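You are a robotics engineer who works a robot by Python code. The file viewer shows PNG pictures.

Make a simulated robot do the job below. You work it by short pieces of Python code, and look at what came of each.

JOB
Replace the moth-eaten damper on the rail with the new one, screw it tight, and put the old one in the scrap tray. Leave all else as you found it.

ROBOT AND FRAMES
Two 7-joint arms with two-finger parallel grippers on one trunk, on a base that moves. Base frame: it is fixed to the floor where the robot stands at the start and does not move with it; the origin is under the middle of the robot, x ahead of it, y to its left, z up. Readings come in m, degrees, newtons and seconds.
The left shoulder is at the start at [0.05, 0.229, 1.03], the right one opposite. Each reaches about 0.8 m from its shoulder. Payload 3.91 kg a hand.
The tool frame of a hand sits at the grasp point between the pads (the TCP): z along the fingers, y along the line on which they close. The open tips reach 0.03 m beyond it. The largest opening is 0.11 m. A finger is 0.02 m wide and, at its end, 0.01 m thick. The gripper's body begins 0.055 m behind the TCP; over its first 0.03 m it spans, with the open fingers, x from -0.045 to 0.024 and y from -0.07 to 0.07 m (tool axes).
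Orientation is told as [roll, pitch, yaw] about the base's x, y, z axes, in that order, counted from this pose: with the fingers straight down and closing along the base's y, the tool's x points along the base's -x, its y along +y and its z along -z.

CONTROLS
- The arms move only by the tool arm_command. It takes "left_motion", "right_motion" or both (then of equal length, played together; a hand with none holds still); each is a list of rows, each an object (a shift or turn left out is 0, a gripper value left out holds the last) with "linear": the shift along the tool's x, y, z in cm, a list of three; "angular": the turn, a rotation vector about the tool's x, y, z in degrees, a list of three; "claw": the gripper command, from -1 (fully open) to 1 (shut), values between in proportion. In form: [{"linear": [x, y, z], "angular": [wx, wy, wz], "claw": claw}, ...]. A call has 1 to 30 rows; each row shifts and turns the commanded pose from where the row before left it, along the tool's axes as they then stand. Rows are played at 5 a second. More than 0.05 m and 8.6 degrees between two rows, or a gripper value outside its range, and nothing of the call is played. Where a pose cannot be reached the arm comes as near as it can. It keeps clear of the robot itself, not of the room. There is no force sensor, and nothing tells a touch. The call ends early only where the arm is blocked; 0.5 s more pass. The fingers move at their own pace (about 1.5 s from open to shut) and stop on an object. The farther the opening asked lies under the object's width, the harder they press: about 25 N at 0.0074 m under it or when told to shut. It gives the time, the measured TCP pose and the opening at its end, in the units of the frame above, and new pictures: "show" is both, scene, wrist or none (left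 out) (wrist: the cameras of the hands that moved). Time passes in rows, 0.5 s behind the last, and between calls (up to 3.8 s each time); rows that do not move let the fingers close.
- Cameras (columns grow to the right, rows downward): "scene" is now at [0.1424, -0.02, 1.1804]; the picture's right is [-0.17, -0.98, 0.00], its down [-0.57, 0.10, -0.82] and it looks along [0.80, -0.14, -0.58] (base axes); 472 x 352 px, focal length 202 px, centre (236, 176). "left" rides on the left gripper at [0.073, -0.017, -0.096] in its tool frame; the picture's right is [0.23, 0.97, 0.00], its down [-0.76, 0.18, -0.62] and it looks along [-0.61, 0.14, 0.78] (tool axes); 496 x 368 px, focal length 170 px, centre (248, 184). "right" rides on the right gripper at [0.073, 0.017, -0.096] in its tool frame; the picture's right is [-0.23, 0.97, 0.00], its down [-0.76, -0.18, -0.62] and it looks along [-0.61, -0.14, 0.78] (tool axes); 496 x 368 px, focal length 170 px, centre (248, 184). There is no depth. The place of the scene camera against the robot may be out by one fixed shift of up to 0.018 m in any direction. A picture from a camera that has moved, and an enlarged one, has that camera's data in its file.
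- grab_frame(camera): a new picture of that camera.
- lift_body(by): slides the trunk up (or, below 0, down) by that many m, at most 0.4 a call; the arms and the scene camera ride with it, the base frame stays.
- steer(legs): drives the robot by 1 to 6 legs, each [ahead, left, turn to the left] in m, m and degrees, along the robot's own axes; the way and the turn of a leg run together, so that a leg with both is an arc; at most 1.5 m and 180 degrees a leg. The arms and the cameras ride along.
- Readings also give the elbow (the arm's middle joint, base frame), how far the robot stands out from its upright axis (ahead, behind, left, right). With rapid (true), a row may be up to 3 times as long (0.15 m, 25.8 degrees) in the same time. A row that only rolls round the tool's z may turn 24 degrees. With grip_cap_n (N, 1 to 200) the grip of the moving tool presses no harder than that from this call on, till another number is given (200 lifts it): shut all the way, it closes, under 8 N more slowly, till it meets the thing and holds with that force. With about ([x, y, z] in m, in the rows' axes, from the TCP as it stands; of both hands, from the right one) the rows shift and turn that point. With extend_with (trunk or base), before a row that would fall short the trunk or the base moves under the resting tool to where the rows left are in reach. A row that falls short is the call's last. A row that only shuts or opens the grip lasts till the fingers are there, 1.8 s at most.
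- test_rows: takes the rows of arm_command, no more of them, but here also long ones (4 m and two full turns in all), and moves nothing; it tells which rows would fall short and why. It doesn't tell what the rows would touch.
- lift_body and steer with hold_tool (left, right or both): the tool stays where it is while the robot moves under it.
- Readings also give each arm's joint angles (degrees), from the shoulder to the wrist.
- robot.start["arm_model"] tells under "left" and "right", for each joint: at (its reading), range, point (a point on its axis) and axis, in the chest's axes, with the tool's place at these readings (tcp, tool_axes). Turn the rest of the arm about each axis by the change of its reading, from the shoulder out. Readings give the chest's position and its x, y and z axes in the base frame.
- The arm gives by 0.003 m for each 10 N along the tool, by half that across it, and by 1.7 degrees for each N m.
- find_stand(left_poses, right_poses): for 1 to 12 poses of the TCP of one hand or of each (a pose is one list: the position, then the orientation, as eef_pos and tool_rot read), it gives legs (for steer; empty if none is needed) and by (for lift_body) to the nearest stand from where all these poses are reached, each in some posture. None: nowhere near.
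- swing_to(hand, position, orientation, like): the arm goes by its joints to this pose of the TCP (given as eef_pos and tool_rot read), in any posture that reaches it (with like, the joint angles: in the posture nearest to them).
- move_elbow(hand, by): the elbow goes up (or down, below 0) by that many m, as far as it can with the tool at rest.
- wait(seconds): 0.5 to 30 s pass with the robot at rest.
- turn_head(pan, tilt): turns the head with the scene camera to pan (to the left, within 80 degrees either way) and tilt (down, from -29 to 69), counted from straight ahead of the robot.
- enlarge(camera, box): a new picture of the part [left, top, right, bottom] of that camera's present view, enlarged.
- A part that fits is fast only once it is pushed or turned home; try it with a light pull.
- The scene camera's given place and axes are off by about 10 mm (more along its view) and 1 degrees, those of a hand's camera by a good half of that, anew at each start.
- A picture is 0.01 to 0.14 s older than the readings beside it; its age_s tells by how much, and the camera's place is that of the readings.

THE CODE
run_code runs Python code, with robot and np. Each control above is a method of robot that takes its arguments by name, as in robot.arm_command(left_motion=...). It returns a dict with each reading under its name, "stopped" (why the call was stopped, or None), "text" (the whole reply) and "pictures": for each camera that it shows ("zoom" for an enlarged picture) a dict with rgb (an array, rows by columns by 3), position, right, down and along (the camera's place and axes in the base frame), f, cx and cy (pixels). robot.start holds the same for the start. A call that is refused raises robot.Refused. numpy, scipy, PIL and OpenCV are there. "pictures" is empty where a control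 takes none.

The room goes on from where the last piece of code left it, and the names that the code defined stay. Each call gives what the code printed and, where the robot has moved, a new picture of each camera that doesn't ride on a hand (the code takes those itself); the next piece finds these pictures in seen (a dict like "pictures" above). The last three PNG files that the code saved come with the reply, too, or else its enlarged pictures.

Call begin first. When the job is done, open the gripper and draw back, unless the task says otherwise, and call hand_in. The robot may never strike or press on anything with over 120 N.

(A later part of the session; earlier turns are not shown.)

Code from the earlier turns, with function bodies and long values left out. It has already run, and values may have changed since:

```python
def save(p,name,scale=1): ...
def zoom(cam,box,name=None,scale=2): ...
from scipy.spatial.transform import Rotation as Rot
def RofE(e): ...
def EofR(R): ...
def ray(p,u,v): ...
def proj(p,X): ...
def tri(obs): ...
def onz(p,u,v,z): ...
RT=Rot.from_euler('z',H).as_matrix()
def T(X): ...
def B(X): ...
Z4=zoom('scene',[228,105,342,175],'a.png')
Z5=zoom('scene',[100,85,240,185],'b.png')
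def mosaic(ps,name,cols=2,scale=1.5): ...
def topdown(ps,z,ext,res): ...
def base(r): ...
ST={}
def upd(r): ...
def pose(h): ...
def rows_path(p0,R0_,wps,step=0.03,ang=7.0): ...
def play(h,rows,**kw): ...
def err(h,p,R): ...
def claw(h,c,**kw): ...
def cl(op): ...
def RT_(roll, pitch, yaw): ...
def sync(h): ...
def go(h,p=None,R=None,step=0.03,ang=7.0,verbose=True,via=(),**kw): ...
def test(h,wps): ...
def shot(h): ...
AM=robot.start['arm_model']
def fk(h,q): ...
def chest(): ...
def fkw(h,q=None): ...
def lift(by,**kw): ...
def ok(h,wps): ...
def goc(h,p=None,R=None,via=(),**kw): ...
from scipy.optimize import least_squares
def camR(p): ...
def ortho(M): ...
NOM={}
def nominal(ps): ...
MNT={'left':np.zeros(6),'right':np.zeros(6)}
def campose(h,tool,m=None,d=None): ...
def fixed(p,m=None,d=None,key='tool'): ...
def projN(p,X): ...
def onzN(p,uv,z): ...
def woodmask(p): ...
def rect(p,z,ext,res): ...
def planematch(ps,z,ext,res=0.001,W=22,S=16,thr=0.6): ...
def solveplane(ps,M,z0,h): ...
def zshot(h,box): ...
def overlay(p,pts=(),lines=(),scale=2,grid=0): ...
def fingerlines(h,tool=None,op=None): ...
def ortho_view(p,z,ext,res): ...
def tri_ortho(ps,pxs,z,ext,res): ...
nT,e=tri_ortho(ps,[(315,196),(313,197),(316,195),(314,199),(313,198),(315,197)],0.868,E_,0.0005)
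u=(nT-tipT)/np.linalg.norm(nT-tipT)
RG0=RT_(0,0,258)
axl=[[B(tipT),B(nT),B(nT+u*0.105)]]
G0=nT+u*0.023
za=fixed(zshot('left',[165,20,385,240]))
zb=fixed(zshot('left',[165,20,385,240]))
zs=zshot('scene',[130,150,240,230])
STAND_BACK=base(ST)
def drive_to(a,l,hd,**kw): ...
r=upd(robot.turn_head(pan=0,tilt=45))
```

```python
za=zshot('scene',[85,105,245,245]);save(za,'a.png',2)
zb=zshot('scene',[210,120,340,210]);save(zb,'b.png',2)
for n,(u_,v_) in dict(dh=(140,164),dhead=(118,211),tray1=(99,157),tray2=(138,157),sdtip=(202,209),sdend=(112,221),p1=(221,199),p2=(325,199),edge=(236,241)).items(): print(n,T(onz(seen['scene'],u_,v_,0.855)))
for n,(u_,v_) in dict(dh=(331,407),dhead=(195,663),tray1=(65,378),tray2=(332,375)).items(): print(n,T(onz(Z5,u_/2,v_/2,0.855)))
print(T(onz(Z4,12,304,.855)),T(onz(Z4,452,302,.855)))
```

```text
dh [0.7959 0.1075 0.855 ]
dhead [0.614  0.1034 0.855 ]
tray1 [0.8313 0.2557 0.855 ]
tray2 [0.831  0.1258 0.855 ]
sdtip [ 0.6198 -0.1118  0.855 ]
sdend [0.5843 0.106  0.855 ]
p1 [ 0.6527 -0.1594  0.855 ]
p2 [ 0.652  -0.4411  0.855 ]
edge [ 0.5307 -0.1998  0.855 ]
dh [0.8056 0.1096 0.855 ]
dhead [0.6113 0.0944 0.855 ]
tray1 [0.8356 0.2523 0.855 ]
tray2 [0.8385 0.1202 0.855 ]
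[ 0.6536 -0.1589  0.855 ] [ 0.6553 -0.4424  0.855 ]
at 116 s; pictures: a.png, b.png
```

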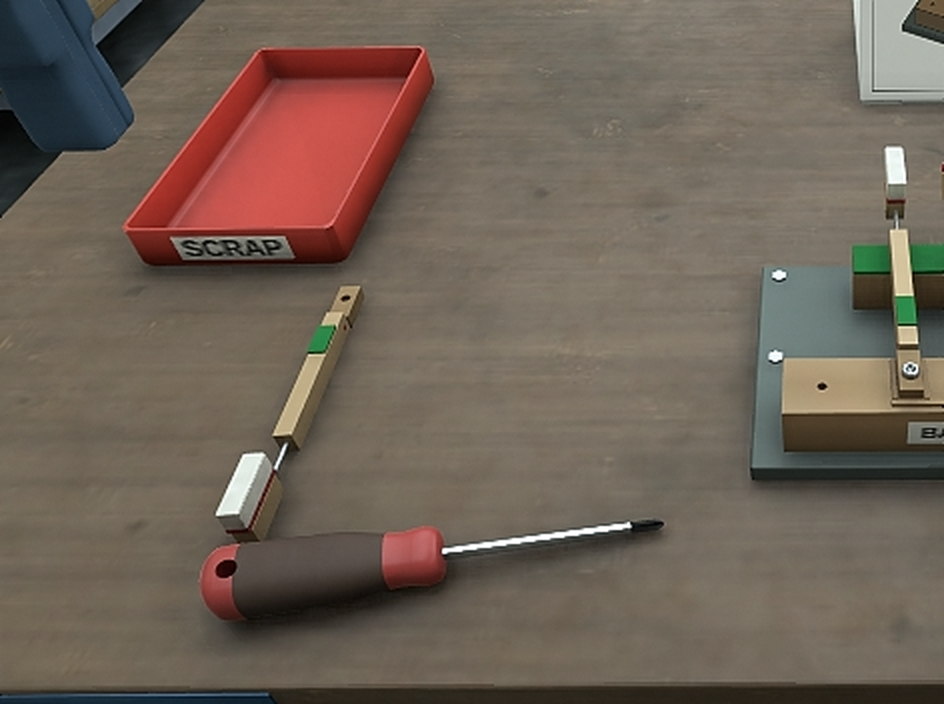

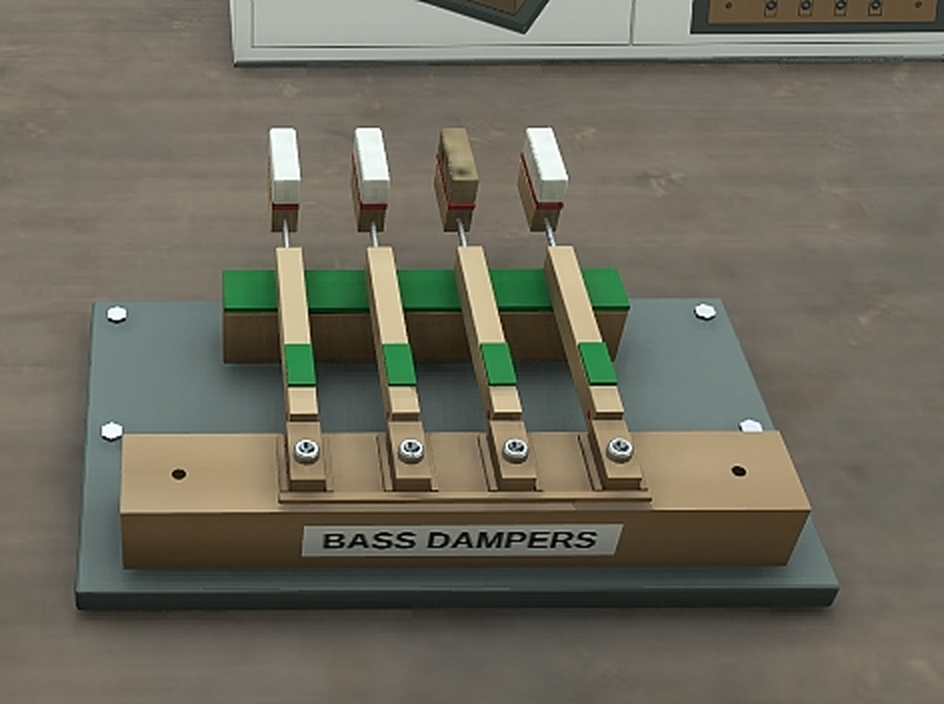

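```python
claw('left',cl(0.06))
lift(0.10)
calR=[]
for P,E in [([0.62,-0.5,1.10],(0,0,0)),([0.68,-0.55,1.04],(0,10,-30)),([0.70,-0.58,1.0],(0,0,30)),([0.66,-0.56,1.03],(15,0,60)),([0.72,-0.6,1.05],(-15,15,-60)),([0.66,-0.62,0.98],(0,-15,-20)),([0.64,-0.52,1.02],(0,25,10)),([0.70,-0.54,1.03],(10,-10,-100)),([0.66,-0.58,0.97],(0,0,-150)),([0.68,-0.56,1.05],(-10,10,-190))]:
    if not ok('right',[(B(P),RT_(*E))]): continue
    go('right',B(P),RT_(*E),step=0.04,ang=8); calR.append(shot('right'))
mosaic(calR,'a.png',cols=4,scale=0.8)
NOM['right']=nominal(calR)
```

```text
left opening 0.0604
None [0.2422, -0.106, 1.2537] [-0.475, 0.028]
right at T [ 0.6187 -0.4988  1.101 ] err mm [ 1.3 -1.2 -1. ] deg [-0.1 -0.2 -0.2] q [100.2, 61.1, -96.5, 104.7, -84.3, 91.1, -137.0]
right at T [ 0.6812 -0.5499  1.0391] err mm [-1.2 -0.1  0.9] deg [-0.  -0.1  0.1] q [91.7, 52.5, -98.1, 75.7, -79.3, 89.8, -127.6]
NOT OK: right hand would fall short: row 1 (row 1: joint 7 at its end (1 is at the shoulder); short by 0.014 m and 16.0 degrees; another posture of the arm reaches the last pose; with extend_with the robot looks for a place from which the rows are in reach)
NOT OK: right hand would fall short: row 1 (row 1: joint 7 at its end (1 is at the shoulder); short by 0.012 m and 46.0 degrees; another posture of the arm reaches the last pose; with extend_with the robot looks for a place from which the rows are in reach)
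right at T [ 0.7209 -0.5997  1.0498] err mm [-0.9 -0.3  0.2] deg [-0.1 -0.  -0.3] q [90.3, 34.8, -100.5, 34.0, -76.6, 105.1, -123.2]
right at T [ 0.6589 -0.6194  0.9804] err mm [ 1.1 -0.6 -0.4] deg [-0.1 -0.  -0.1] q [89.8, 70.1, -106.0, 96.5, -104.0, 63.7, -129.3]
right at T [ 0.6393 -0.5202  1.0209] err mm [ 0.7  0.2 -0.9] deg [-0.3 -0.1  0. ] q [91.3, 45.3, -104.5, 75.9, -77.2, 100.4, -160.5]
right at T [ 0.7003 -0.5398  1.0304] err mm [-0.3 -0.2 -0.4] deg [ 0.  -0.1 -0.1] q [97.6, 52.2, -108.1, 90.5, -99.7, 78.5, -41.2]
right at T [ 0.6607 -0.5793  0.9721] err mm [-0.7 -0.7 -2.1] deg [ 0.  0. -0.] q [88.4, 60.3, -104.7, 86.4, -89.7, 74.0, -4.0]
right at T [ 0.6818 -0.5601  1.0518] err mm [-1.8  0.1 -1.8] deg [ 0.1 -0.1 -0.1] q [94.7, 65.8, -99.7, 92.9, -86.1, 70.6, 35.3]
mount [ 0.0723  0.0165 -0.0954] [0.0007 0.0006 0.0005] 0.0014145742782956086
at 135 s; pictures: scene, a.png
```

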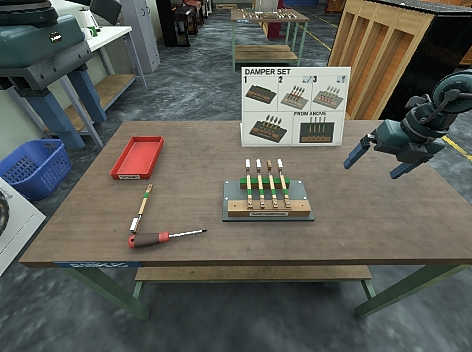

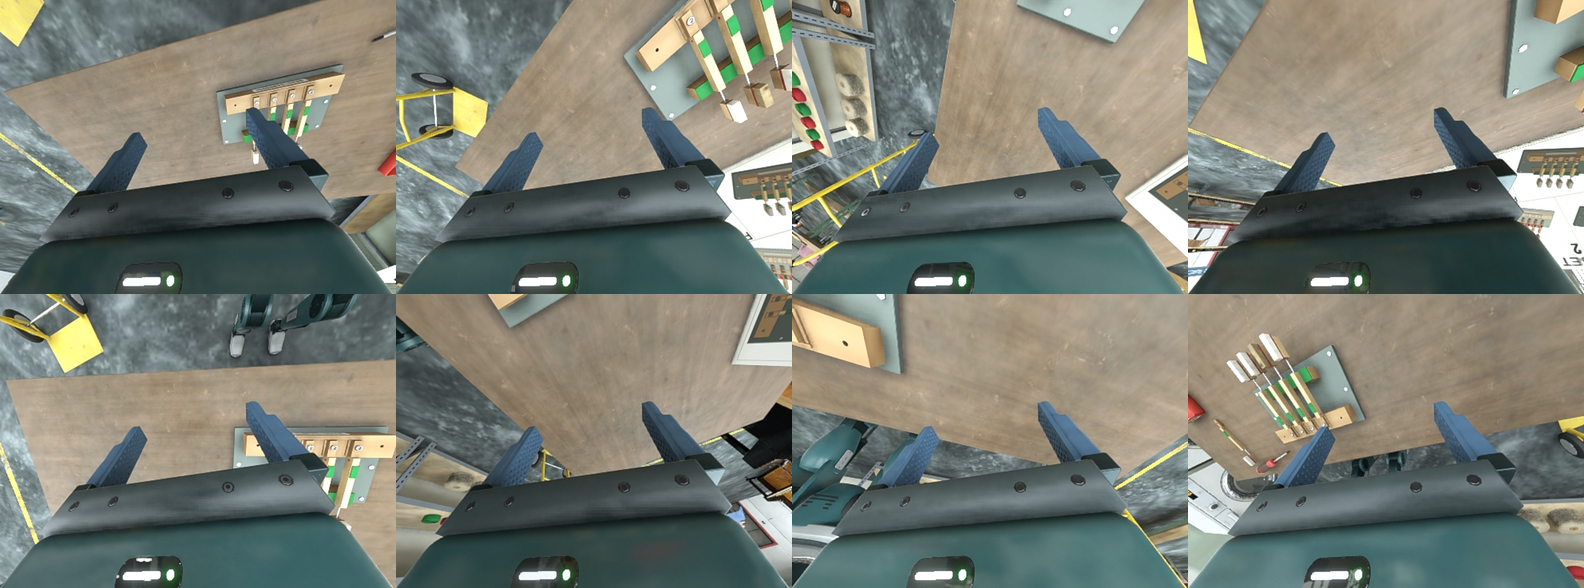

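```python
ext=[0.52,1.0,-0.95,-0.44];ztR=0.852;DsR=np.zeros((len(calR),6))
for it in range(3):
    M=planematch([fixed(p,None,DsR[k]) for k,p in enumerate(calR)],ztR,ext,S=22 if it==0 else 6)
    x=solveplane(calR,M,ztR,'right');MNT['right']=x[:6];ztR=x[6];DsR=x[7:].reshape(-1,6)
print(np.round(DsR[:,:3]*1000,1),np.round(np.degrees(DsR[:,3:]),2))
FR=[zshot('right',[120,150,210,217]),zshot('right',[280,120,370,187])]
mosaic([overlay(fixed(z_),lines=fingerlines('right'),scale=1.5) for z_ in FR],'a.png',scale=1)
```

```text
n 990 mount mm [-1.706   8.6789  1.371 ] deg [-0.0105 -0.6878  0.0452] z 0.8490046089035184 sd [0.5493 0.4679 1.286  1.2249 2.2257 2.9727 1.4399] med res 0.11232741895875581
n 1148 mount mm [-1.6408  8.7983  1.2921] deg [-0.0254 -0.7023  0.0364] z 0.8491262227842572 sd [0.5409 0.4594 1.2678 1.1757 2.1917 2.948  1.4251] med res 0.09784968188336621
n 1148 mount mm [-1.6291  8.8086  1.2987] deg [-0.0277 -0.7036  0.0373] z 0.8491178531993929 sd [0.5408 0.4593 1.2678 1.1749 2.1916 2.9477 1.4251] med res 0.09732681017398925
[[-0.2  0.2 -0.5]
 [-0.8  1.1  0.3]
 [ 0.  -0.8  0. ]
 [ 0.3 -0.4  0.2]
 [ 0.6 -0.3  0. ]
 [ 0.1  0.3  0.2]
 [ 0.5  0.1  0.3]
 [-0.5 -0.2 -0.6]] [[-0.08  0.09  0.03]
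 [-0.04  0.04  0.13]
 [-0.03  0.05 -0.12]
 [ 0.01 -0.15  0.  ]
 [-0.02 -0.04  0.01]
 [ 0.07 -0.13 -0.06]
 [-0.02  0.05  0.05]
 [-0.02  0.01 -0.02]]
at 135 s; pictures: a.png
```

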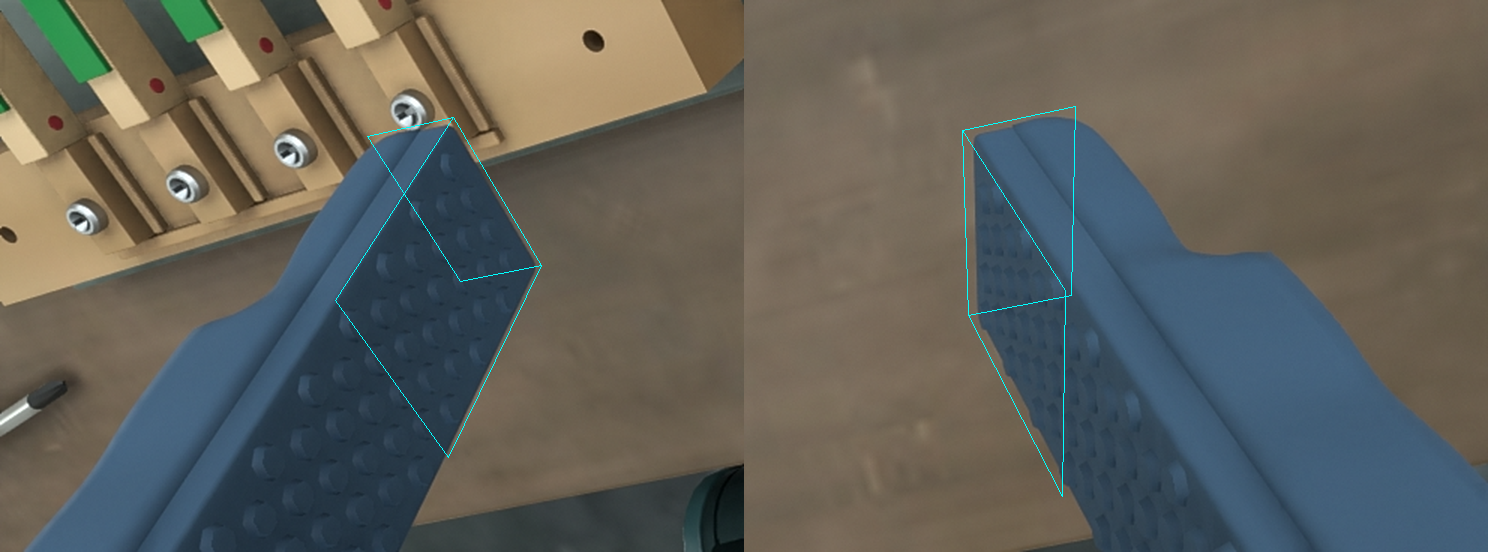

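```python
MNT['left'][2]+=0.0018; MNT['right'][2]-=0.0008
ZT=0.850
def zat(h,X,half=42):
    p=shot(h) if h=='scene' else fixed(shot(h))
    if h=='scene' and 'fixS' in globals(): p=fixS(p)
    u_,v_=proj(p,X);H_,W_=p['rgb'].shape[:2];hh=half*H_/W_
    u_=min(max(u_,half),W_-half);v_=min(max(v_,hh),H_-hh)
    return zshot(h,[u_-half,v_-hh,u_+half,v_+hh])
f7=fixed(calR[7],None,DsR[7]);f0=fixed(calR[0],None,DsR[0])
s3=T(tri([(fixed(FR[0]),295/1.5,149/1.5),(zb,515/2,447/2)])[0]);print(s3)
def viewpose(X,R,off): return X-R@np.array(off)
SV=[]
for E,off in [((0,0,-180),(0.06,0.02,0.085)),((0,0,-90),(0.0,0.0,0.085)),((0,0,-10),(0.0,0.0,0.085)),((0,0,-20),(0.06,0.02,0.085))]:
    R=RT_(*E);P=viewpose(B(s3),R,off)
    if E[2]==-180: goc('right',B([0.68,-0.45,1.06]),R)
    goc('right',P,R,step=0.04,ang=8)
    SV.append((shot('right'),zat('right',B(s3),42),zat('right',B(s3),130)))
mosaic([s[1] for s in SV],'a.png',scale=1.5)
mosaic([s[2] for s in SV],'b.png',scale=1.5)
```

```text
[ 0.6859 -0.3244  0.8947]
right at T [ 0.6794 -0.4483  1.0608] err mm [ 0.6 -1.7 -0.8] deg [ 0.3  0.  -0.2] q [95.1, 46.4, -99.6, 90.8, -86.7, 84.3, 43.5]
right at T [ 0.626  -0.3031  0.9817] err mm [-0.1 -1.3 -2. ] deg [ 0.2 -0.  -0.2] q [88.0, 29.9, -102.6, 97.9, -93.7, 77.1, 68.3]
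right at T [ 0.6853 -0.3234  0.9799] err mm [ 0.6 -1.  -0.2] deg [-0.  -0.1 -0.2] q [86.5, 27.4, -101.8, 83.1, -91.5, 76.4, -34.2]
right at T [ 0.6851 -0.3234  0.9804] err mm [ 0.8 -1.  -0.7] deg [-0.   0.1 -0.5] q [86.2, 27.6, -101.2, 83.4, -91.9, 76.6, -114.4]
right at T [ 0.7342 -0.3621  0.9808] err mm [ 1.3 -1.6 -1.1] deg [-0.1 -0.   0. ] q [86.1, 26.6, -99.7, 70.1, -89.1, 78.1, -116.6]
at 144 s; pictures: scene, a.png, b.png
```

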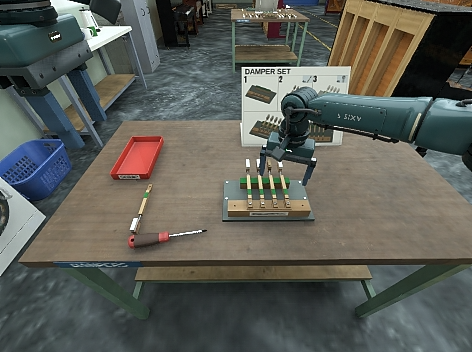

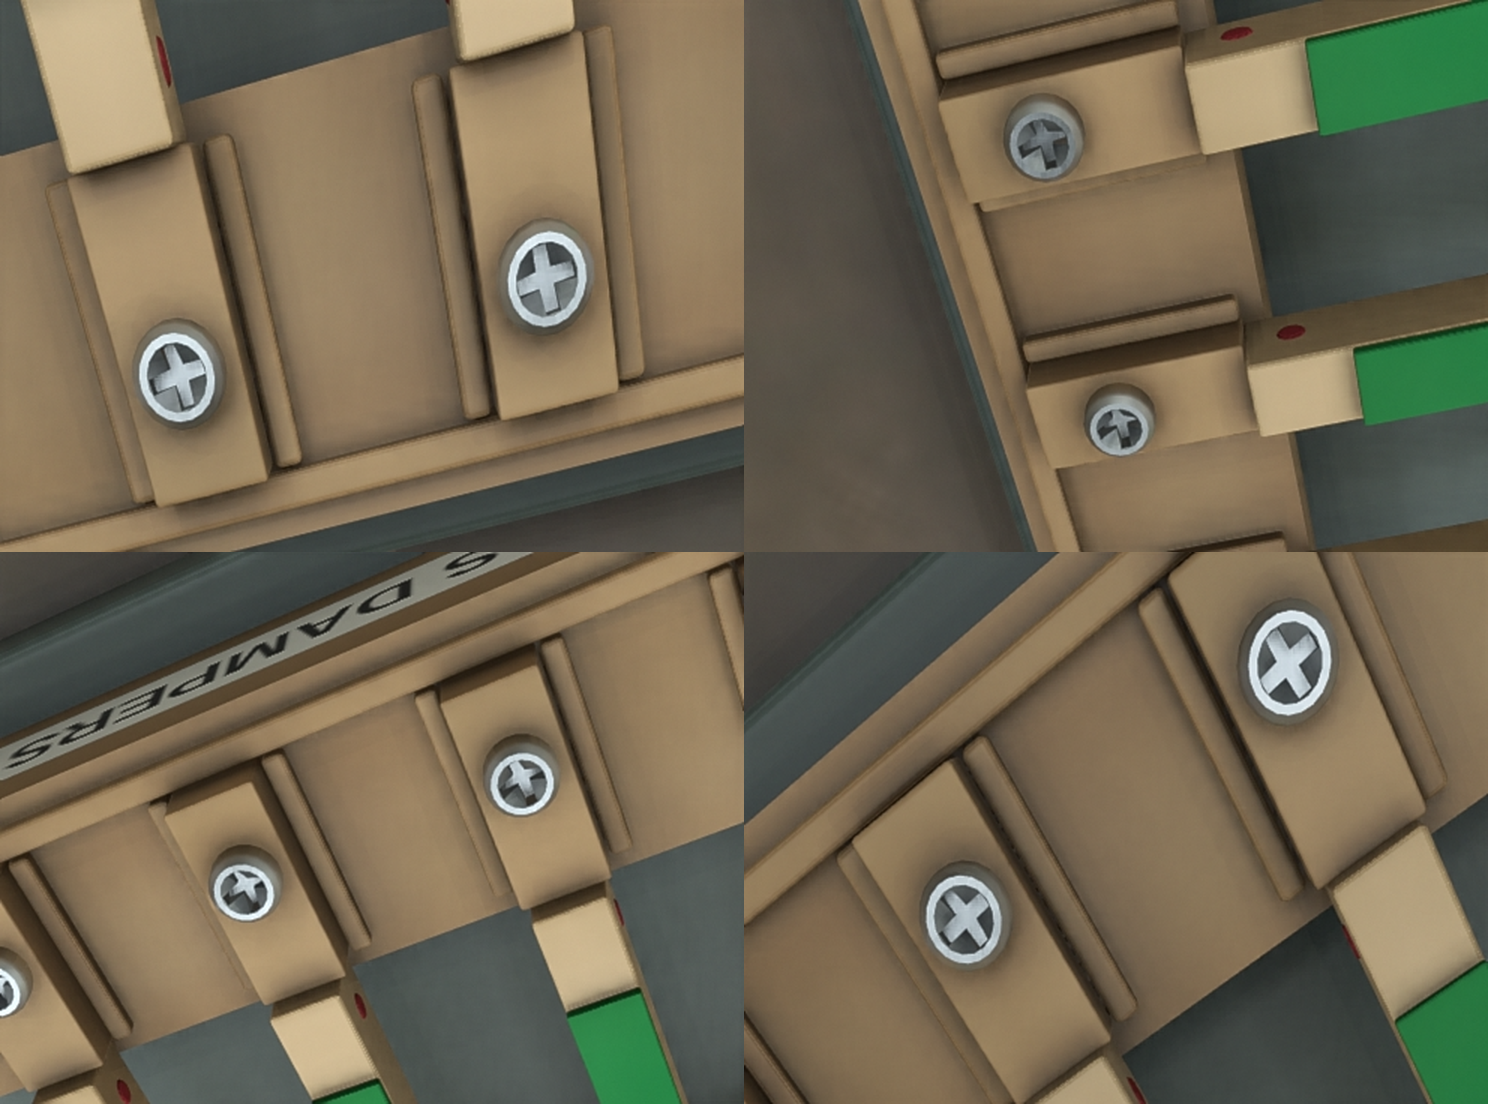

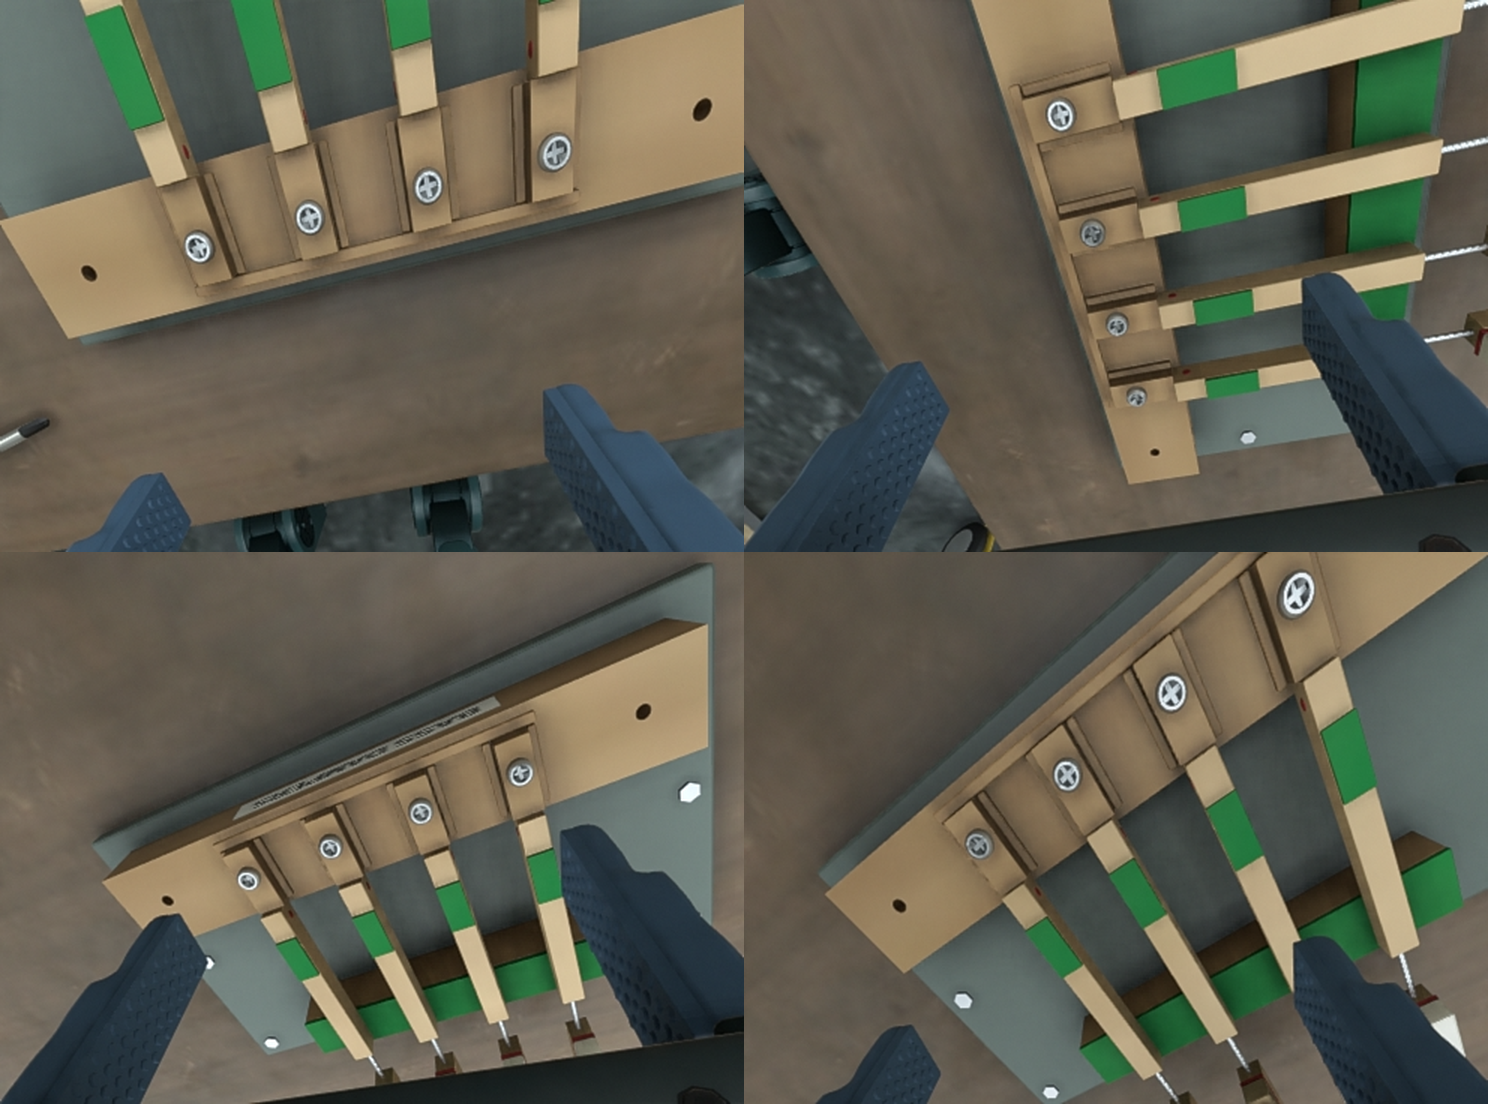

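```python
def mo(ps,px,scale=1.5,cols=2):
    obs=[]
    for k,(p,q) in enumerate(zip(ps,px)):
        if q is None: continue
        w,h=int(496*scale),int(368*scale)
        obs.append((p,(q[0]-(k%cols)*w)/scale,(q[1]-(k//cols)*h)/scale))
    X,e=tri(obs);return T(X),e
pa=[fixed(s[1]) for s in SV];pb=[fixed(s[2]) for s in SV]
F={}
for n,ps,px in [('s2',pa,[(177,378),(1042,146),(521,784),(1290,662)]),('s3',pa,[(546,279),(1118,427),(243,890),(963,920)]),
  ('s1',pb,[(198,247),(1059,115),(520,773),(1297,593)]),('s4',pb,[(555,152),(1135,398),(248,881),(978,845)]),
  ('hL',pb,[(89,273),None,(643,712),None]),('hR',pb,[(702,109),(1155,452),(167,901),(899,906)]),
  ('f3_frontL',pa,[(502,419),(1029,388),(251,778),(951,760)]),('f3_frontR',pa,[(619,391),(1056,468),(166,814),(853,843)]),
  ('f3_backL',pa,[(450,68),(1243,345),(345,976),(1111,1043)]),
  ('lev3_nearL',pa,[(462,60),(1249,371),(343,990),(1097,1052)]),
  ('lev3_farL',pb,[None,(1423,259),(437,1037),(1236,1032)]),('lev3_farR',pb,[None,(1424,277),(420,1044),(1215,1045)]),
  ('rail_frontR',pb,[None,(1128,483),(103,881),(826,892)]),('rail_backR',pb,[None,(1198,472),None,(905,972)])]:
    F[n],e=mo(ps,px);print(n,F[n],e)
```

```text
s2 [ 0.6834 -0.3039  0.9061] [0.0005, 0.0004, 0.0004, 0.0005]
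s3 [ 0.6828 -0.3399  0.9055] [0.0004, 0.0005, 0.0003, 0.0006]
s1 [ 0.6838 -0.2679  0.9046] [0.0003, 0.0008, 0.0004, 0.0006]
s4 [ 0.6823 -0.3753  0.906 ] [0.0003, 0.0009, 0.0003, 0.0005]
hL [ 0.6845 -0.2241  0.8935] [0.0004, 0.0004]
hR [ 0.6818 -0.4199  0.8932] [0.0004, 0.0005, 0.0002, 0.0004]
f3_frontL [ 0.6722 -0.3339  0.9011] [0.0006, 0.0001, 0.0005, 0.0005]
f3_frontR [ 0.6722 -0.3456  0.9012] [0.0008, 0.0002, 0.0007, 0.0005]
f3_backL [ 0.7    -0.3343  0.9019] [0.0006, 0.0004, 0.0004, 0.0007]
lev3_nearL [ 0.6999 -0.3353  0.9058] [0.0004, 0.0003, 0.0012, 0.0006]
lev3_farL [ 0.7929 -0.3368  0.9076] [0.0004, 0.0005, 0.0001]
lev3_farR [ 0.7965 -0.347   0.9043] [0.0009, 0.0008, 0.0008]
rail_frontR [ 0.6634 -0.4381  0.8936] [0.0004, 0.0001, 0.0004]
rail_backR [ 0.7013 -0.4394  0.8926] [0.0006, 0.0006]
at 144 s; pictures: none, as the robot has not moved
```

```python
goc('right',B([0.70,-0.42,1.08]),RT_(0,0,-40))
goc('right',B([0.60,-0.45,1.2]),RT_(0,0,-90),step=0.04)
LV=[]
for P,E in [([0.60,0.02,1.05],(0,0,99)),([0.68,0.04,1.0],(0,0,20)),([0.60,0.05,0.99],(0,0,60)),([0.62,0.06,0.99],(0,0,170)),([0.60,0.03,0.97],(0,0,99))]:
    goc('left',B(P),RT_(*E),step=0.04,ang=8); LV.append(shot('left'))
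E_=[0.53,0.83,-0.14,0.16]
mosaic([ortho_view(fixed(p),0.865,E_,0.0006) for p in LV],'a.png',cols=3,scale=1)
```

```text
right at T [ 0.7006 -0.4214  1.0808] err mm [-0.6  1.4 -0.8] deg [-0.1 -0.2  0. ] q [96.1, 40.3, -96.3, 84.7, -84.9, 88.0, -96.2]
right at T [ 0.5999 -0.4494  1.1999] err mm [ 0.1 -0.6  0.1] deg [-0.3  0.1 -0.1] q [110.8, 54.8, -91.7, 106.0, -74.3, 101.2, -37.7]
left at T [0.6013 0.0184 1.0484] err mm [-1.3  1.6  1.6] deg [-0.1  0.2  0.1] q [90.0, 53.0, -94.2, 111.6, -91.7, 86.1, -22.2]
left at T [0.6797 0.0388 1.0001] err mm [ 0.3  1.2 -0.1] deg [ 0.1 -0.1 -0. ] q [85.8, 45.3, -96.4, 89.9, -92.8, 80.6, -114.8]
left at T [0.6004 0.0496 0.9882] err mm [-0.4  0.4  1.8] deg [ 0.2  0.1 -0. ] q [83.1, 56.8, -96.4, 109.8, -97.6, 79.7, -65.9]
left at T [0.6196 0.058  0.9901] err mm [ 0.4  2.  -0.1] deg [ 0.   0.2 -0.3] q [79.8, 55.6, -92.2, 104.8, -98.4, 80.9, 40.4]
left at T [0.5995 0.0272 0.9706] err mm [ 0.5  2.8 -0.6] deg [0.  0.  0.4] q [79.8, 53.0, -96.4, 108.7, -100.6, 78.3, -24.0]
at 158 s; pictures: scene, a.png
```

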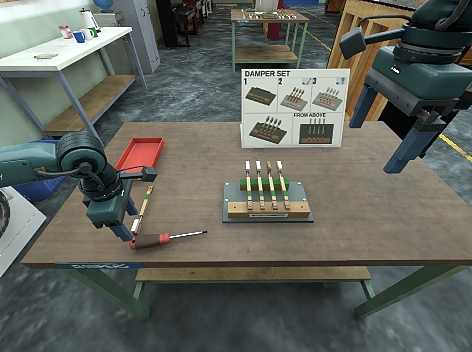

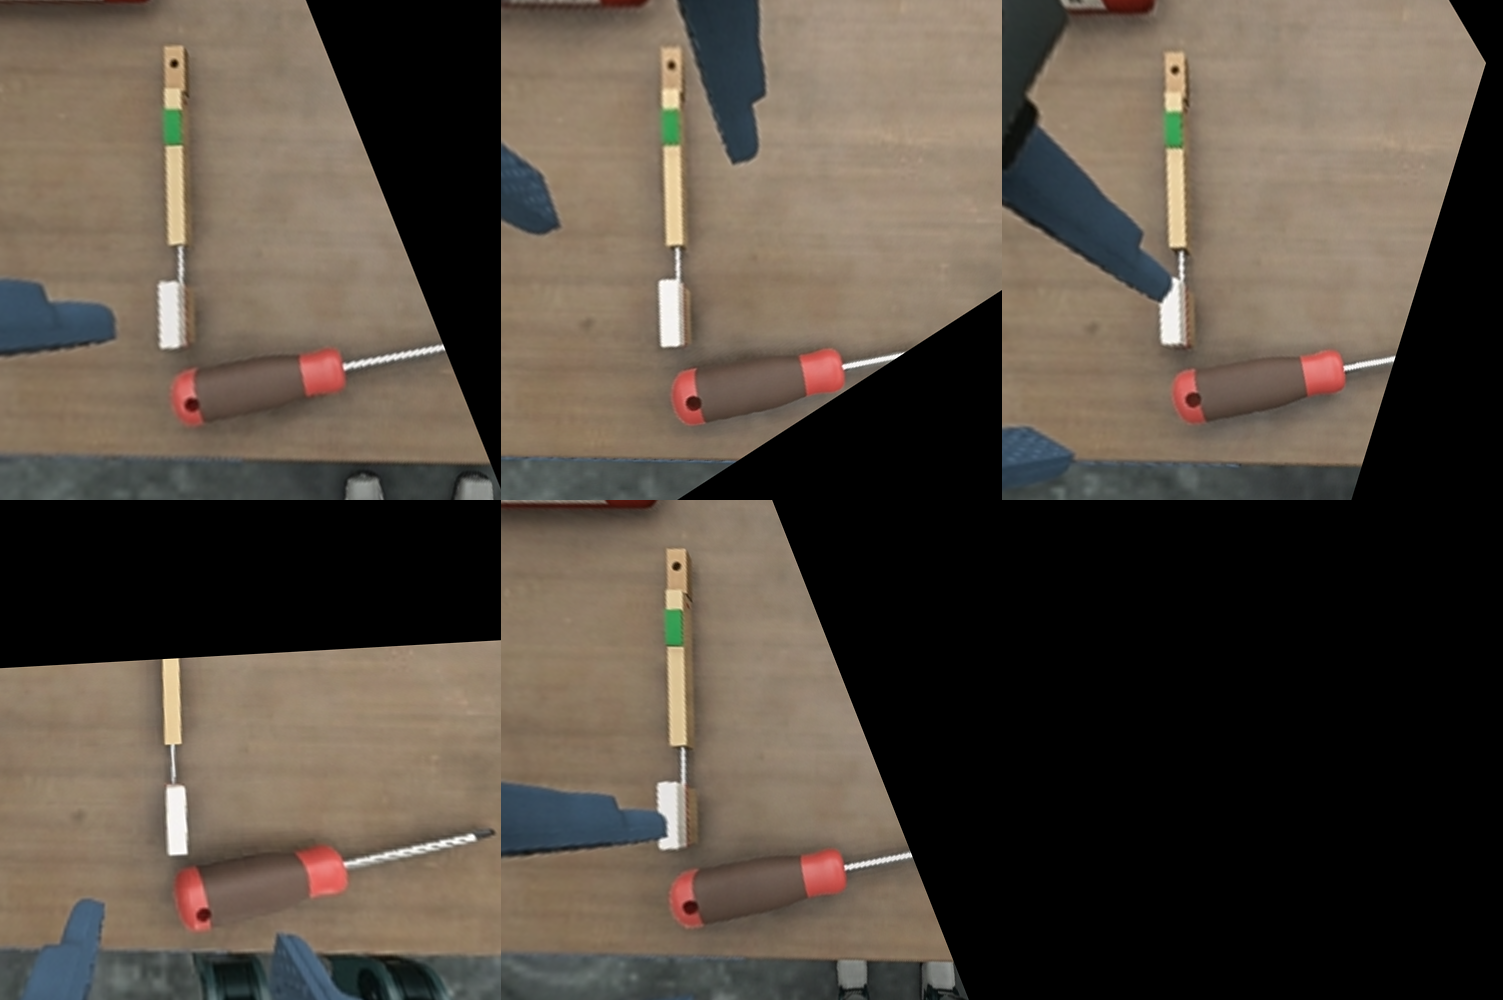

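```python
ps=[fixed(p) for p in LV]
nT,e=tri_ortho(ps,[(345,367),(342,367),(342,368),(346,365),(344,368)],0.865,E_,0.0006);print(nT,e)
dh,e=tri_ortho([ps[k] for k in(0,1,2,4)],[(174,63),(170,65),(172,70),(175,66)],0.865,E_,0.0006);print('damper hole',dh,e)
hd=np.radians(-79.3);u=-np.array([np.cos(hd),np.sin(hd),0])
G1=nT+u*0.028;G1[2]=0.882;RG1=RT_(0,0,100.7)
def RTaxes(x,z):
    x=np.array(x,float);z=np.array(z,float);z/=np.linalg.norm(z);x=x-z*(x@z);x/=np.linalg.norm(x);return RT@np.stack([x,np.cross(z,x),z],1)
for zdir in ([0.5,-0.87,0],[0.71,-0.71,0],[0.87,-0.5,0]):
  for P in ([0.62,-0.17,1.08],):
    RH=RTaxes([0,0,-1],zdir)
    print(zdir,P,test('left',[(B(G1+[0,0,.15]),RG1),(B(P),RH)])[:300])
def ikq(h,p,R,q0=None):
    q0=np.array(ST[h+'_joint angles'] if q0 is None else q0,float);lo,hi=np.array(AM[h]['range']).T
    def f(q):
        pp,RR,_=fkw(h,q);return np.concatenate([(pp-p)*1000,Rot.from_matrix(RR@R.T).as_rotvec(degrees=True)*5,(q-q0)*0.01])
    s=least_squares(f,np.clip(q0,lo+.1,hi-.1),bounds=(lo,hi));return np.round(s.x,0),round(float(np.linalg.norm(s.fun[:6])),1)
print(ikq('left',B([0.62,-0.17,1.08]),RTaxes([0,0,-1],[0.71,-0.71,0])))
for yw in (-45,-225): print(ikq('right',B([0.63,-0.18,1.125]),RT_(0,0,yw)))
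```

```text
[ 0.6098 -0.0463  0.8648] [0.0007, 0.0011, 0.0012, 0.0018, 0.0006]
damper hole [0.7997 0.0613 0.8521] [0.0008, 0.0007, 0.0004, 0.0002]
[0.5, -0.87, 0] [0.62, -0.17, 1.08] left hand would fall short: row 2 (row 2: joint 5 at its end (1 is at the shoulder); short by 0.08 m and 83.0 degrees; another posture of the arm reaches the last pose; with extend_with the robot looks for a place from which the rows are in reach)
[0.71, -0.71, 0] [0.62, -0.17, 1.08] left hand would fall short: row 2 (row 2: joint 3, 5 at its end (1 is at the shoulder); short by 0.062 m and 62.0 degrees; another posture of the arm reaches the last pose; with extend_with the robot looks for a place from which the rows are in reach)
[0.87, -0.5, 0] [0.62, -0.17, 1.08] left hand would fall short: row 2 (row 2: joint 3, 5 at its end (1 is at the shoulder); short by 0.041 m and 38.0 degrees; another posture of the arm reaches the last pose; with extend_with the robot looks for a place from which the rows are in reach)
(array([  11.,   32.,  -39.,  124., -164.,   19., -163.]), 0.0)
(array([100.,  10., -93.,  84., -81.,  90., -61.]), 0.0)
(array([ 110.,    8., -107.,   84.,  -68.,   79.,  116.]), 0.0)
at 158 s; pictures: scene
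```

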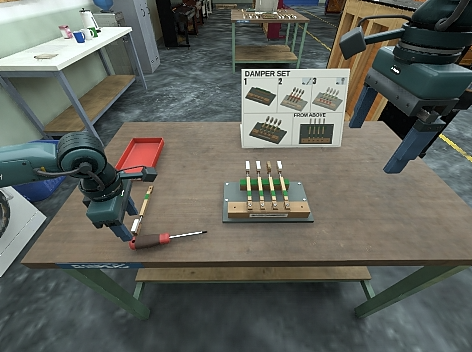

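```python
def hoposes(P,az,tilt):
    d=np.array([np.cos(np.radians(az)),np.sin(np.radians(az)),0]);t=np.radians(tilt);Zd=np.array([0,0,-1.])
    zl=d*np.sin(t)+Zd*np.cos(t);xl=-d*np.cos(t)+Zd*np.sin(t)
    RL=RTaxes(xl,zl);RLv=RTaxes(-d,Zd)
    return RLv,RL,xl,zl
for az,tilt,P in [(-90,60,[0.62,-0.15,1.05]),(-90,75,[0.62,-0.15,1.05]),(-90,90,[0.62,-0.15,1.05]),(-110,60,[0.62,-0.15,1.05]),(-75,60,[0.62,-0.15,1.05]),(-90,45,[0.62,-0.15,1.05])]:
    RLv,RL,xl,zl=hoposes(P,az,tilt)
    tl=test('left',[(B(G1+[0,0,.12]),RG1),(B([0.62,-0.05,1.02]),RT_(0,0,190)),(B([0.62,-0.05,1.03]),RLv),(B(P),RL)])
    PR=np.array(P)+zl*0.016-xl*0.05
    for sg in (1,-1):
        RR=RTaxes(sg*zl,xl)
        via=[(B([0.6,-0.4,1.2]),RT_(0,0,-180))] if sg<0 else []
        tr=test('right',via+[(B(PR-xl*0.08),RR),(B(PR),RR)])
        print(az,tilt,sg,'|',tl[:90],'|',tr[:90])
    print(ikq('left',B(P),RL,[90,40,-94,100,-90,60,150]),ikq('right',B(PR),RTaxes(zl,xl)))
```

```text
-90 60 1 | every row is in reach | right hand would fall short: row 2, 3 (row 2: joint 7 at its end (1 is at the shoulder); s
-90 60 -1 | every row is in reach | every row is in reach
(array([ 63.,  48., -76., 103., -61.,  44., 121.]), 0.0) (array([ 114.,   22., -121.,  114.,  -90.,   32., -172.]), 67.9)
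-90 75 1 | every row is in reach | right hand would fall short: row 2, 3 (row 2: joint 7 at its end (1 is at the shoulder); s
-90 75 -1 | every row is in reach | every row is in reach
(array([ 46.,  46., -61.,  99., -50.,  46., 105.]), 0.0) (array([ 102.,   18., -101.,  107.,  -90.,   65., -172.]), 68.9)
-90 90 1 | every row is in reach | right hand would fall short: row 2, 3 (row 2: joint 7 at its end (1 is at the shoulder); s
-90 90 -1 | every row is in reach | every row is in reach
(array([ 32.,  38., -45.,  93., -43.,  53.,  92.]), 0.0) (array([  96.,    9.,  -93.,   98.,  -90.,   87., -172.]), 69.1)
-110 60 1 | every row is in reach | every row is in reach
-110 60 -1 | every row is in reach | every row is in reach
(array([ 63.,  39., -72.,  88., -53.,  67., 103.]), 0.0) (array([  92.,   30.,  -94.,  110.,  -96.,   57., -168.]), 0.0)
-75 60 1 | every row is in reach | every row is in reach
-75 60 -1 | every row is in reach | every row is in reach
(array([ 69.,  52., -87., 113., -79.,  26., 148.]), 0.0) (array([ 118.,   14., -131.,   91.,  -26.,   43.,  112.]), 0.0)
-90 45 1 | every row is in reach | right hand would fall short: row 2, 3 (row 2: joint 7 at its end (1 is at the shoulder); s
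-90 45 -1 | every row is in reach | every row is in reach
(array([ 76.,  45., -86., 105., -73.,  49., 138.]), 0.0) (array([ 122.,   17., -144.,  103., -164.,  -23.,  -98.]), 0.0)
at 158 s; pictures: scene
```

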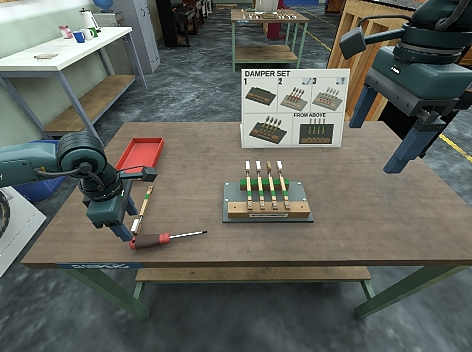

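```python
PH=np.array([0.65,-0.09,1.03]);RLv,RLh,xl,zl=hoposes(PH,-90,90)
RRh=RTaxes(-zl,xl);PRh=PH+zl*0.017-xl*0.05
print(test('left',[(B(G1+[0,0,.12]),RG1),(B([0.62,-0.03,1.0]),RT_(0,0,190)),(B([0.63,-0.03,1.02]),RLv),(B(PH),RLh)]))
print(test('right',[(B([0.6,-0.4,1.2]),RRh),(B(PRh-xl*0.09),RRh),(B(PRh),RRh)]))
print(EofR(RT.T@RRh))
goc('left',B(G1+[0,0,0.05]),RG1)
goc('left',B(G1),RG1,step=0.012)
za=fixed(zshot('left',[165,20,385,240]))
axl=[[B(nT-u*0.1-[0,0,.008]),B(nT),B(nT+u*0.105)]]
claw('left',1)
zb_=fixed(zshot('left',[165,20,385,240]))
goc('left',B(G1+[0,0,0.02]),RG1,step=0.01)
zc=fixed(zshot('left',[165,20,385,240]))
upd(robot.wait(seconds=5))
zd=fixed(zshot('left',[165,20,385,240]));print(ST['left_opening'])
mosaic([overlay(za,[B(nT)],axl,1.4),overlay(zb_,scale=1.4),overlay(zc,scale=1.4),overlay(zd,scale=1.4)],'a.png',scale=1)
```

```text
every row is in reach
every row is in reach
[  0.   0. -90.]
left at T [ 0.6054 -0.02    0.933 ] err mm [-0.8  1.2 -1. ] deg [ 0.1 -0.1  0.2] q [76.2, 43.8, -96.9, 104.2, -103.9, 76.8, -16.6]
left at T [ 0.6042 -0.0196  0.8827] err mm [ 0.4  0.8 -0.7] deg [ 0.1 -0.1  0.2] q [71.1, 41.9, -98.9, 99.7, -108.2, 71.7, -17.3]
left opening 0.029
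left at T [ 0.6043 -0.0208  0.9034] err mm [ 0.3  2.  -1.4] deg [ 0.1 -0.1  0.2] q [72.8, 42.6, -97.9, 101.7, -106.7, 73.9, -16.8]
0.029
at 167 s; pictures: scene, a.png
```

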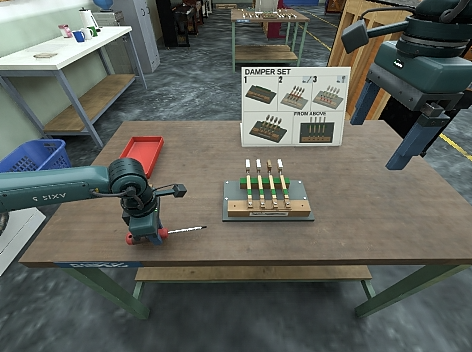

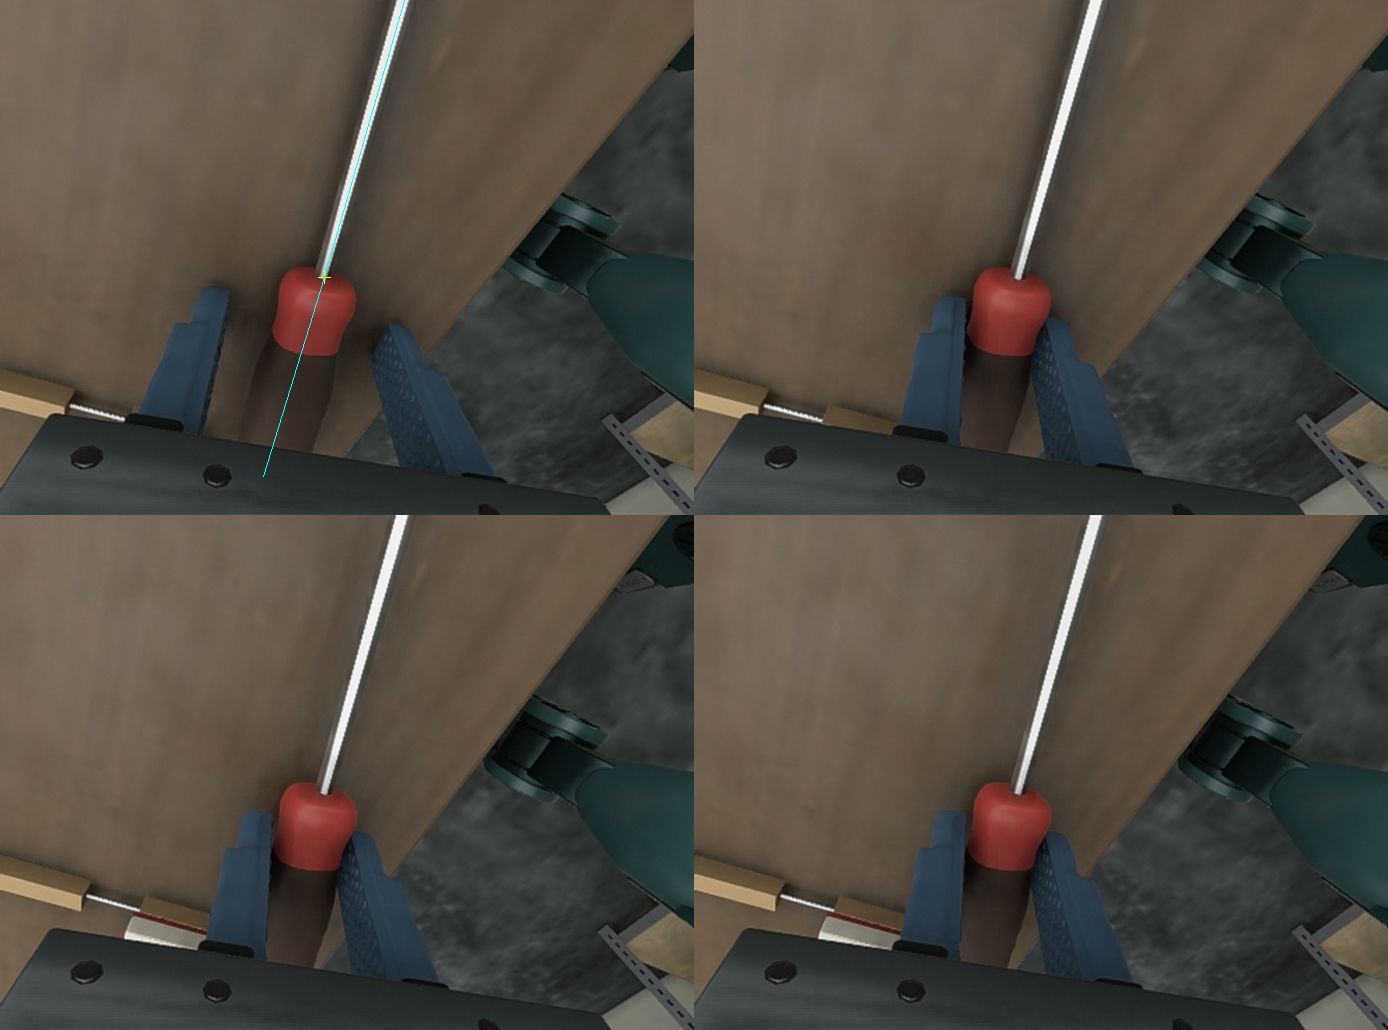

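```python
goc('left',B(G1+[0,0,.09]),RG1,step=0.02)
goc('left',B([0.65,-0.05,0.98]),RLv,via=[(B([0.65,-0.04,0.98]),RT_(0,0,190))],ang=7)
print(ST['left_opening'])
goc('left',B(PH),RLh,ang=5,step=0.015)
print(ST['left_opening'],T(ST['left_elbow']))
claw('right',cl(0.06))
goc('right',B(PRh+[0,0,0.11]),RRh)
zl1=zshot('left',[165,20,385,240]);zl0=shot('left')
zs=zshot('scene',[140,130,260,290]); zr=shot('right')
mosaic([zl1,zl0,zs,zr],'a.png',scale=1.4)
```

```text
left at T [ 0.6029 -0.0208  0.9703] err mm [1.7 2.  1.7] deg [0. 0. 0.] q [79.8, 45.3, -95.0, 107.5, -100.7, 80.5, -15.6]
left at T [ 0.6498 -0.051   0.9796] err mm [0.2 1.  0.4] deg [0.  0.  0.2] q [75.1, 36.2, -85.0, 95.5, -102.3, 87.2, 149.1]
0.0291
left at T [ 0.6505 -0.0925  1.0314] err mm [-0.5  2.5 -1.4] deg [ 0.3  0.1 -0. ] q [34.9, 40.7, -45.7, 82.5, -36.1, 62.9, 85.7]
0.0291 [0.3772 0.222  1.0627]
right opening 0.0598
right at T [ 0.648  -0.1054  1.1907] err mm [ 2.  -1.6 -0.7] deg [ 0.3  0.1 -0.4] q [107.8, -6.7, -91.7, 60.1, -72.9, 95.7, -23.2]
at 181 s; pictures: scene, a.png
```

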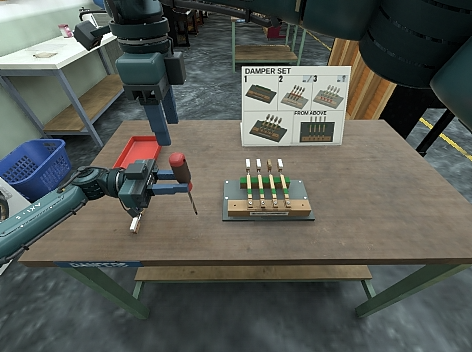

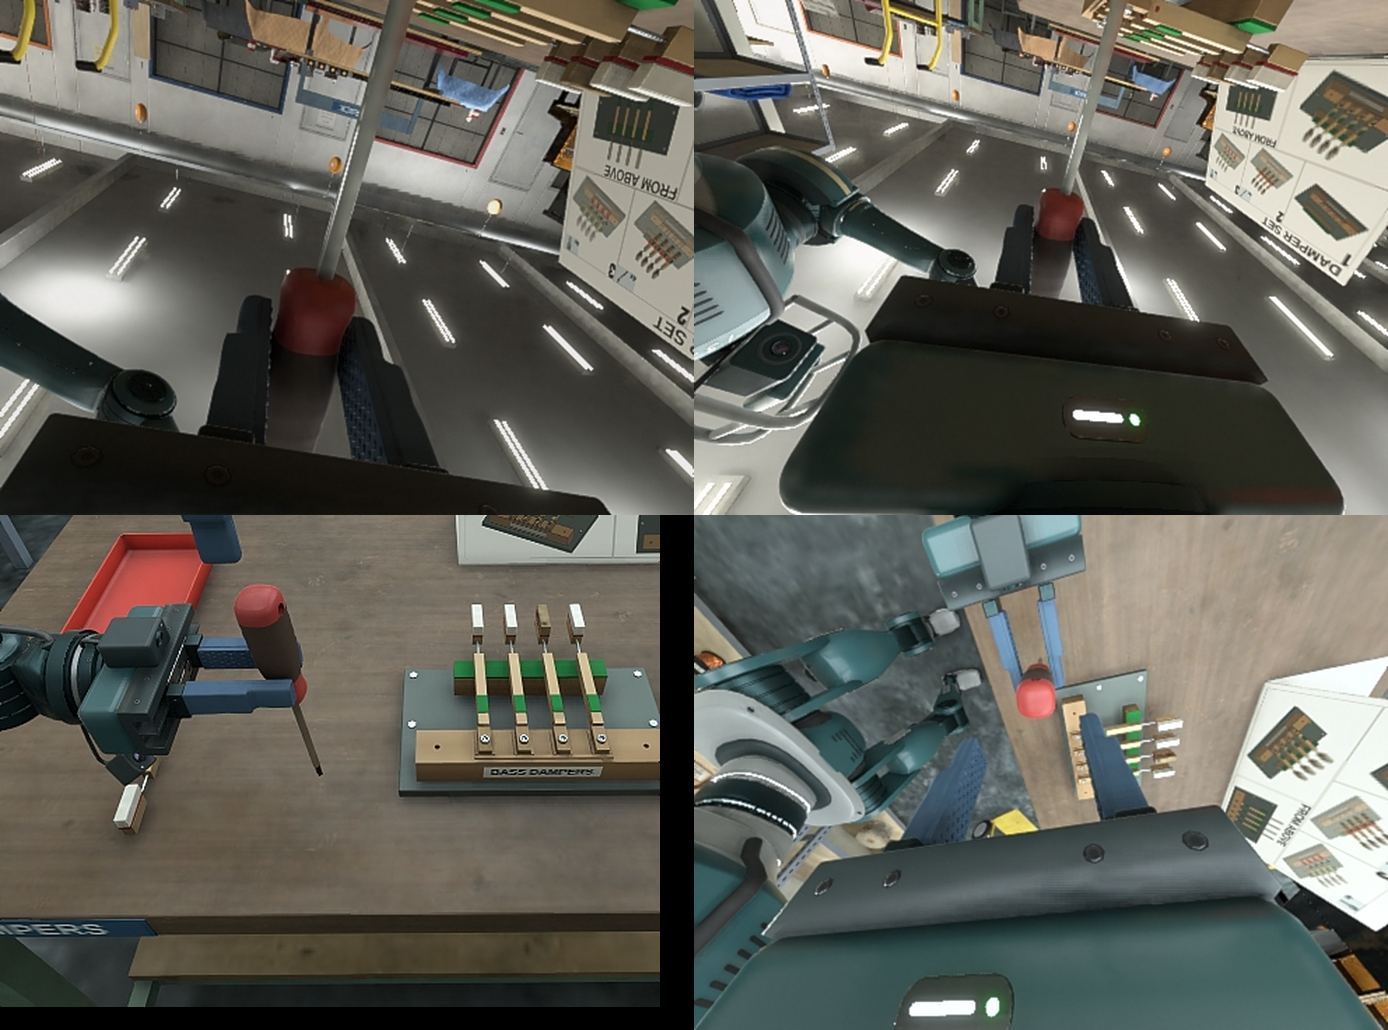

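```python
c1=zshot('scene',[222,165,312,232]);c2=zshot('scene',[140,145,220,225]);c3=zshot('scene',[125,95,205,155]);c4=zshot('scene',[120,180,200,240])
mosaic([c1,c2,c3,c4],'a.png',scale=1.6)
print([c['rgb'].shape for c in (c1,c2,c3,c4)])
```

```text
[(352, 472, 3), (352, 472, 3), (352, 472, 3), (352, 472, 3)]
at 181 s; pictures: a.png
```

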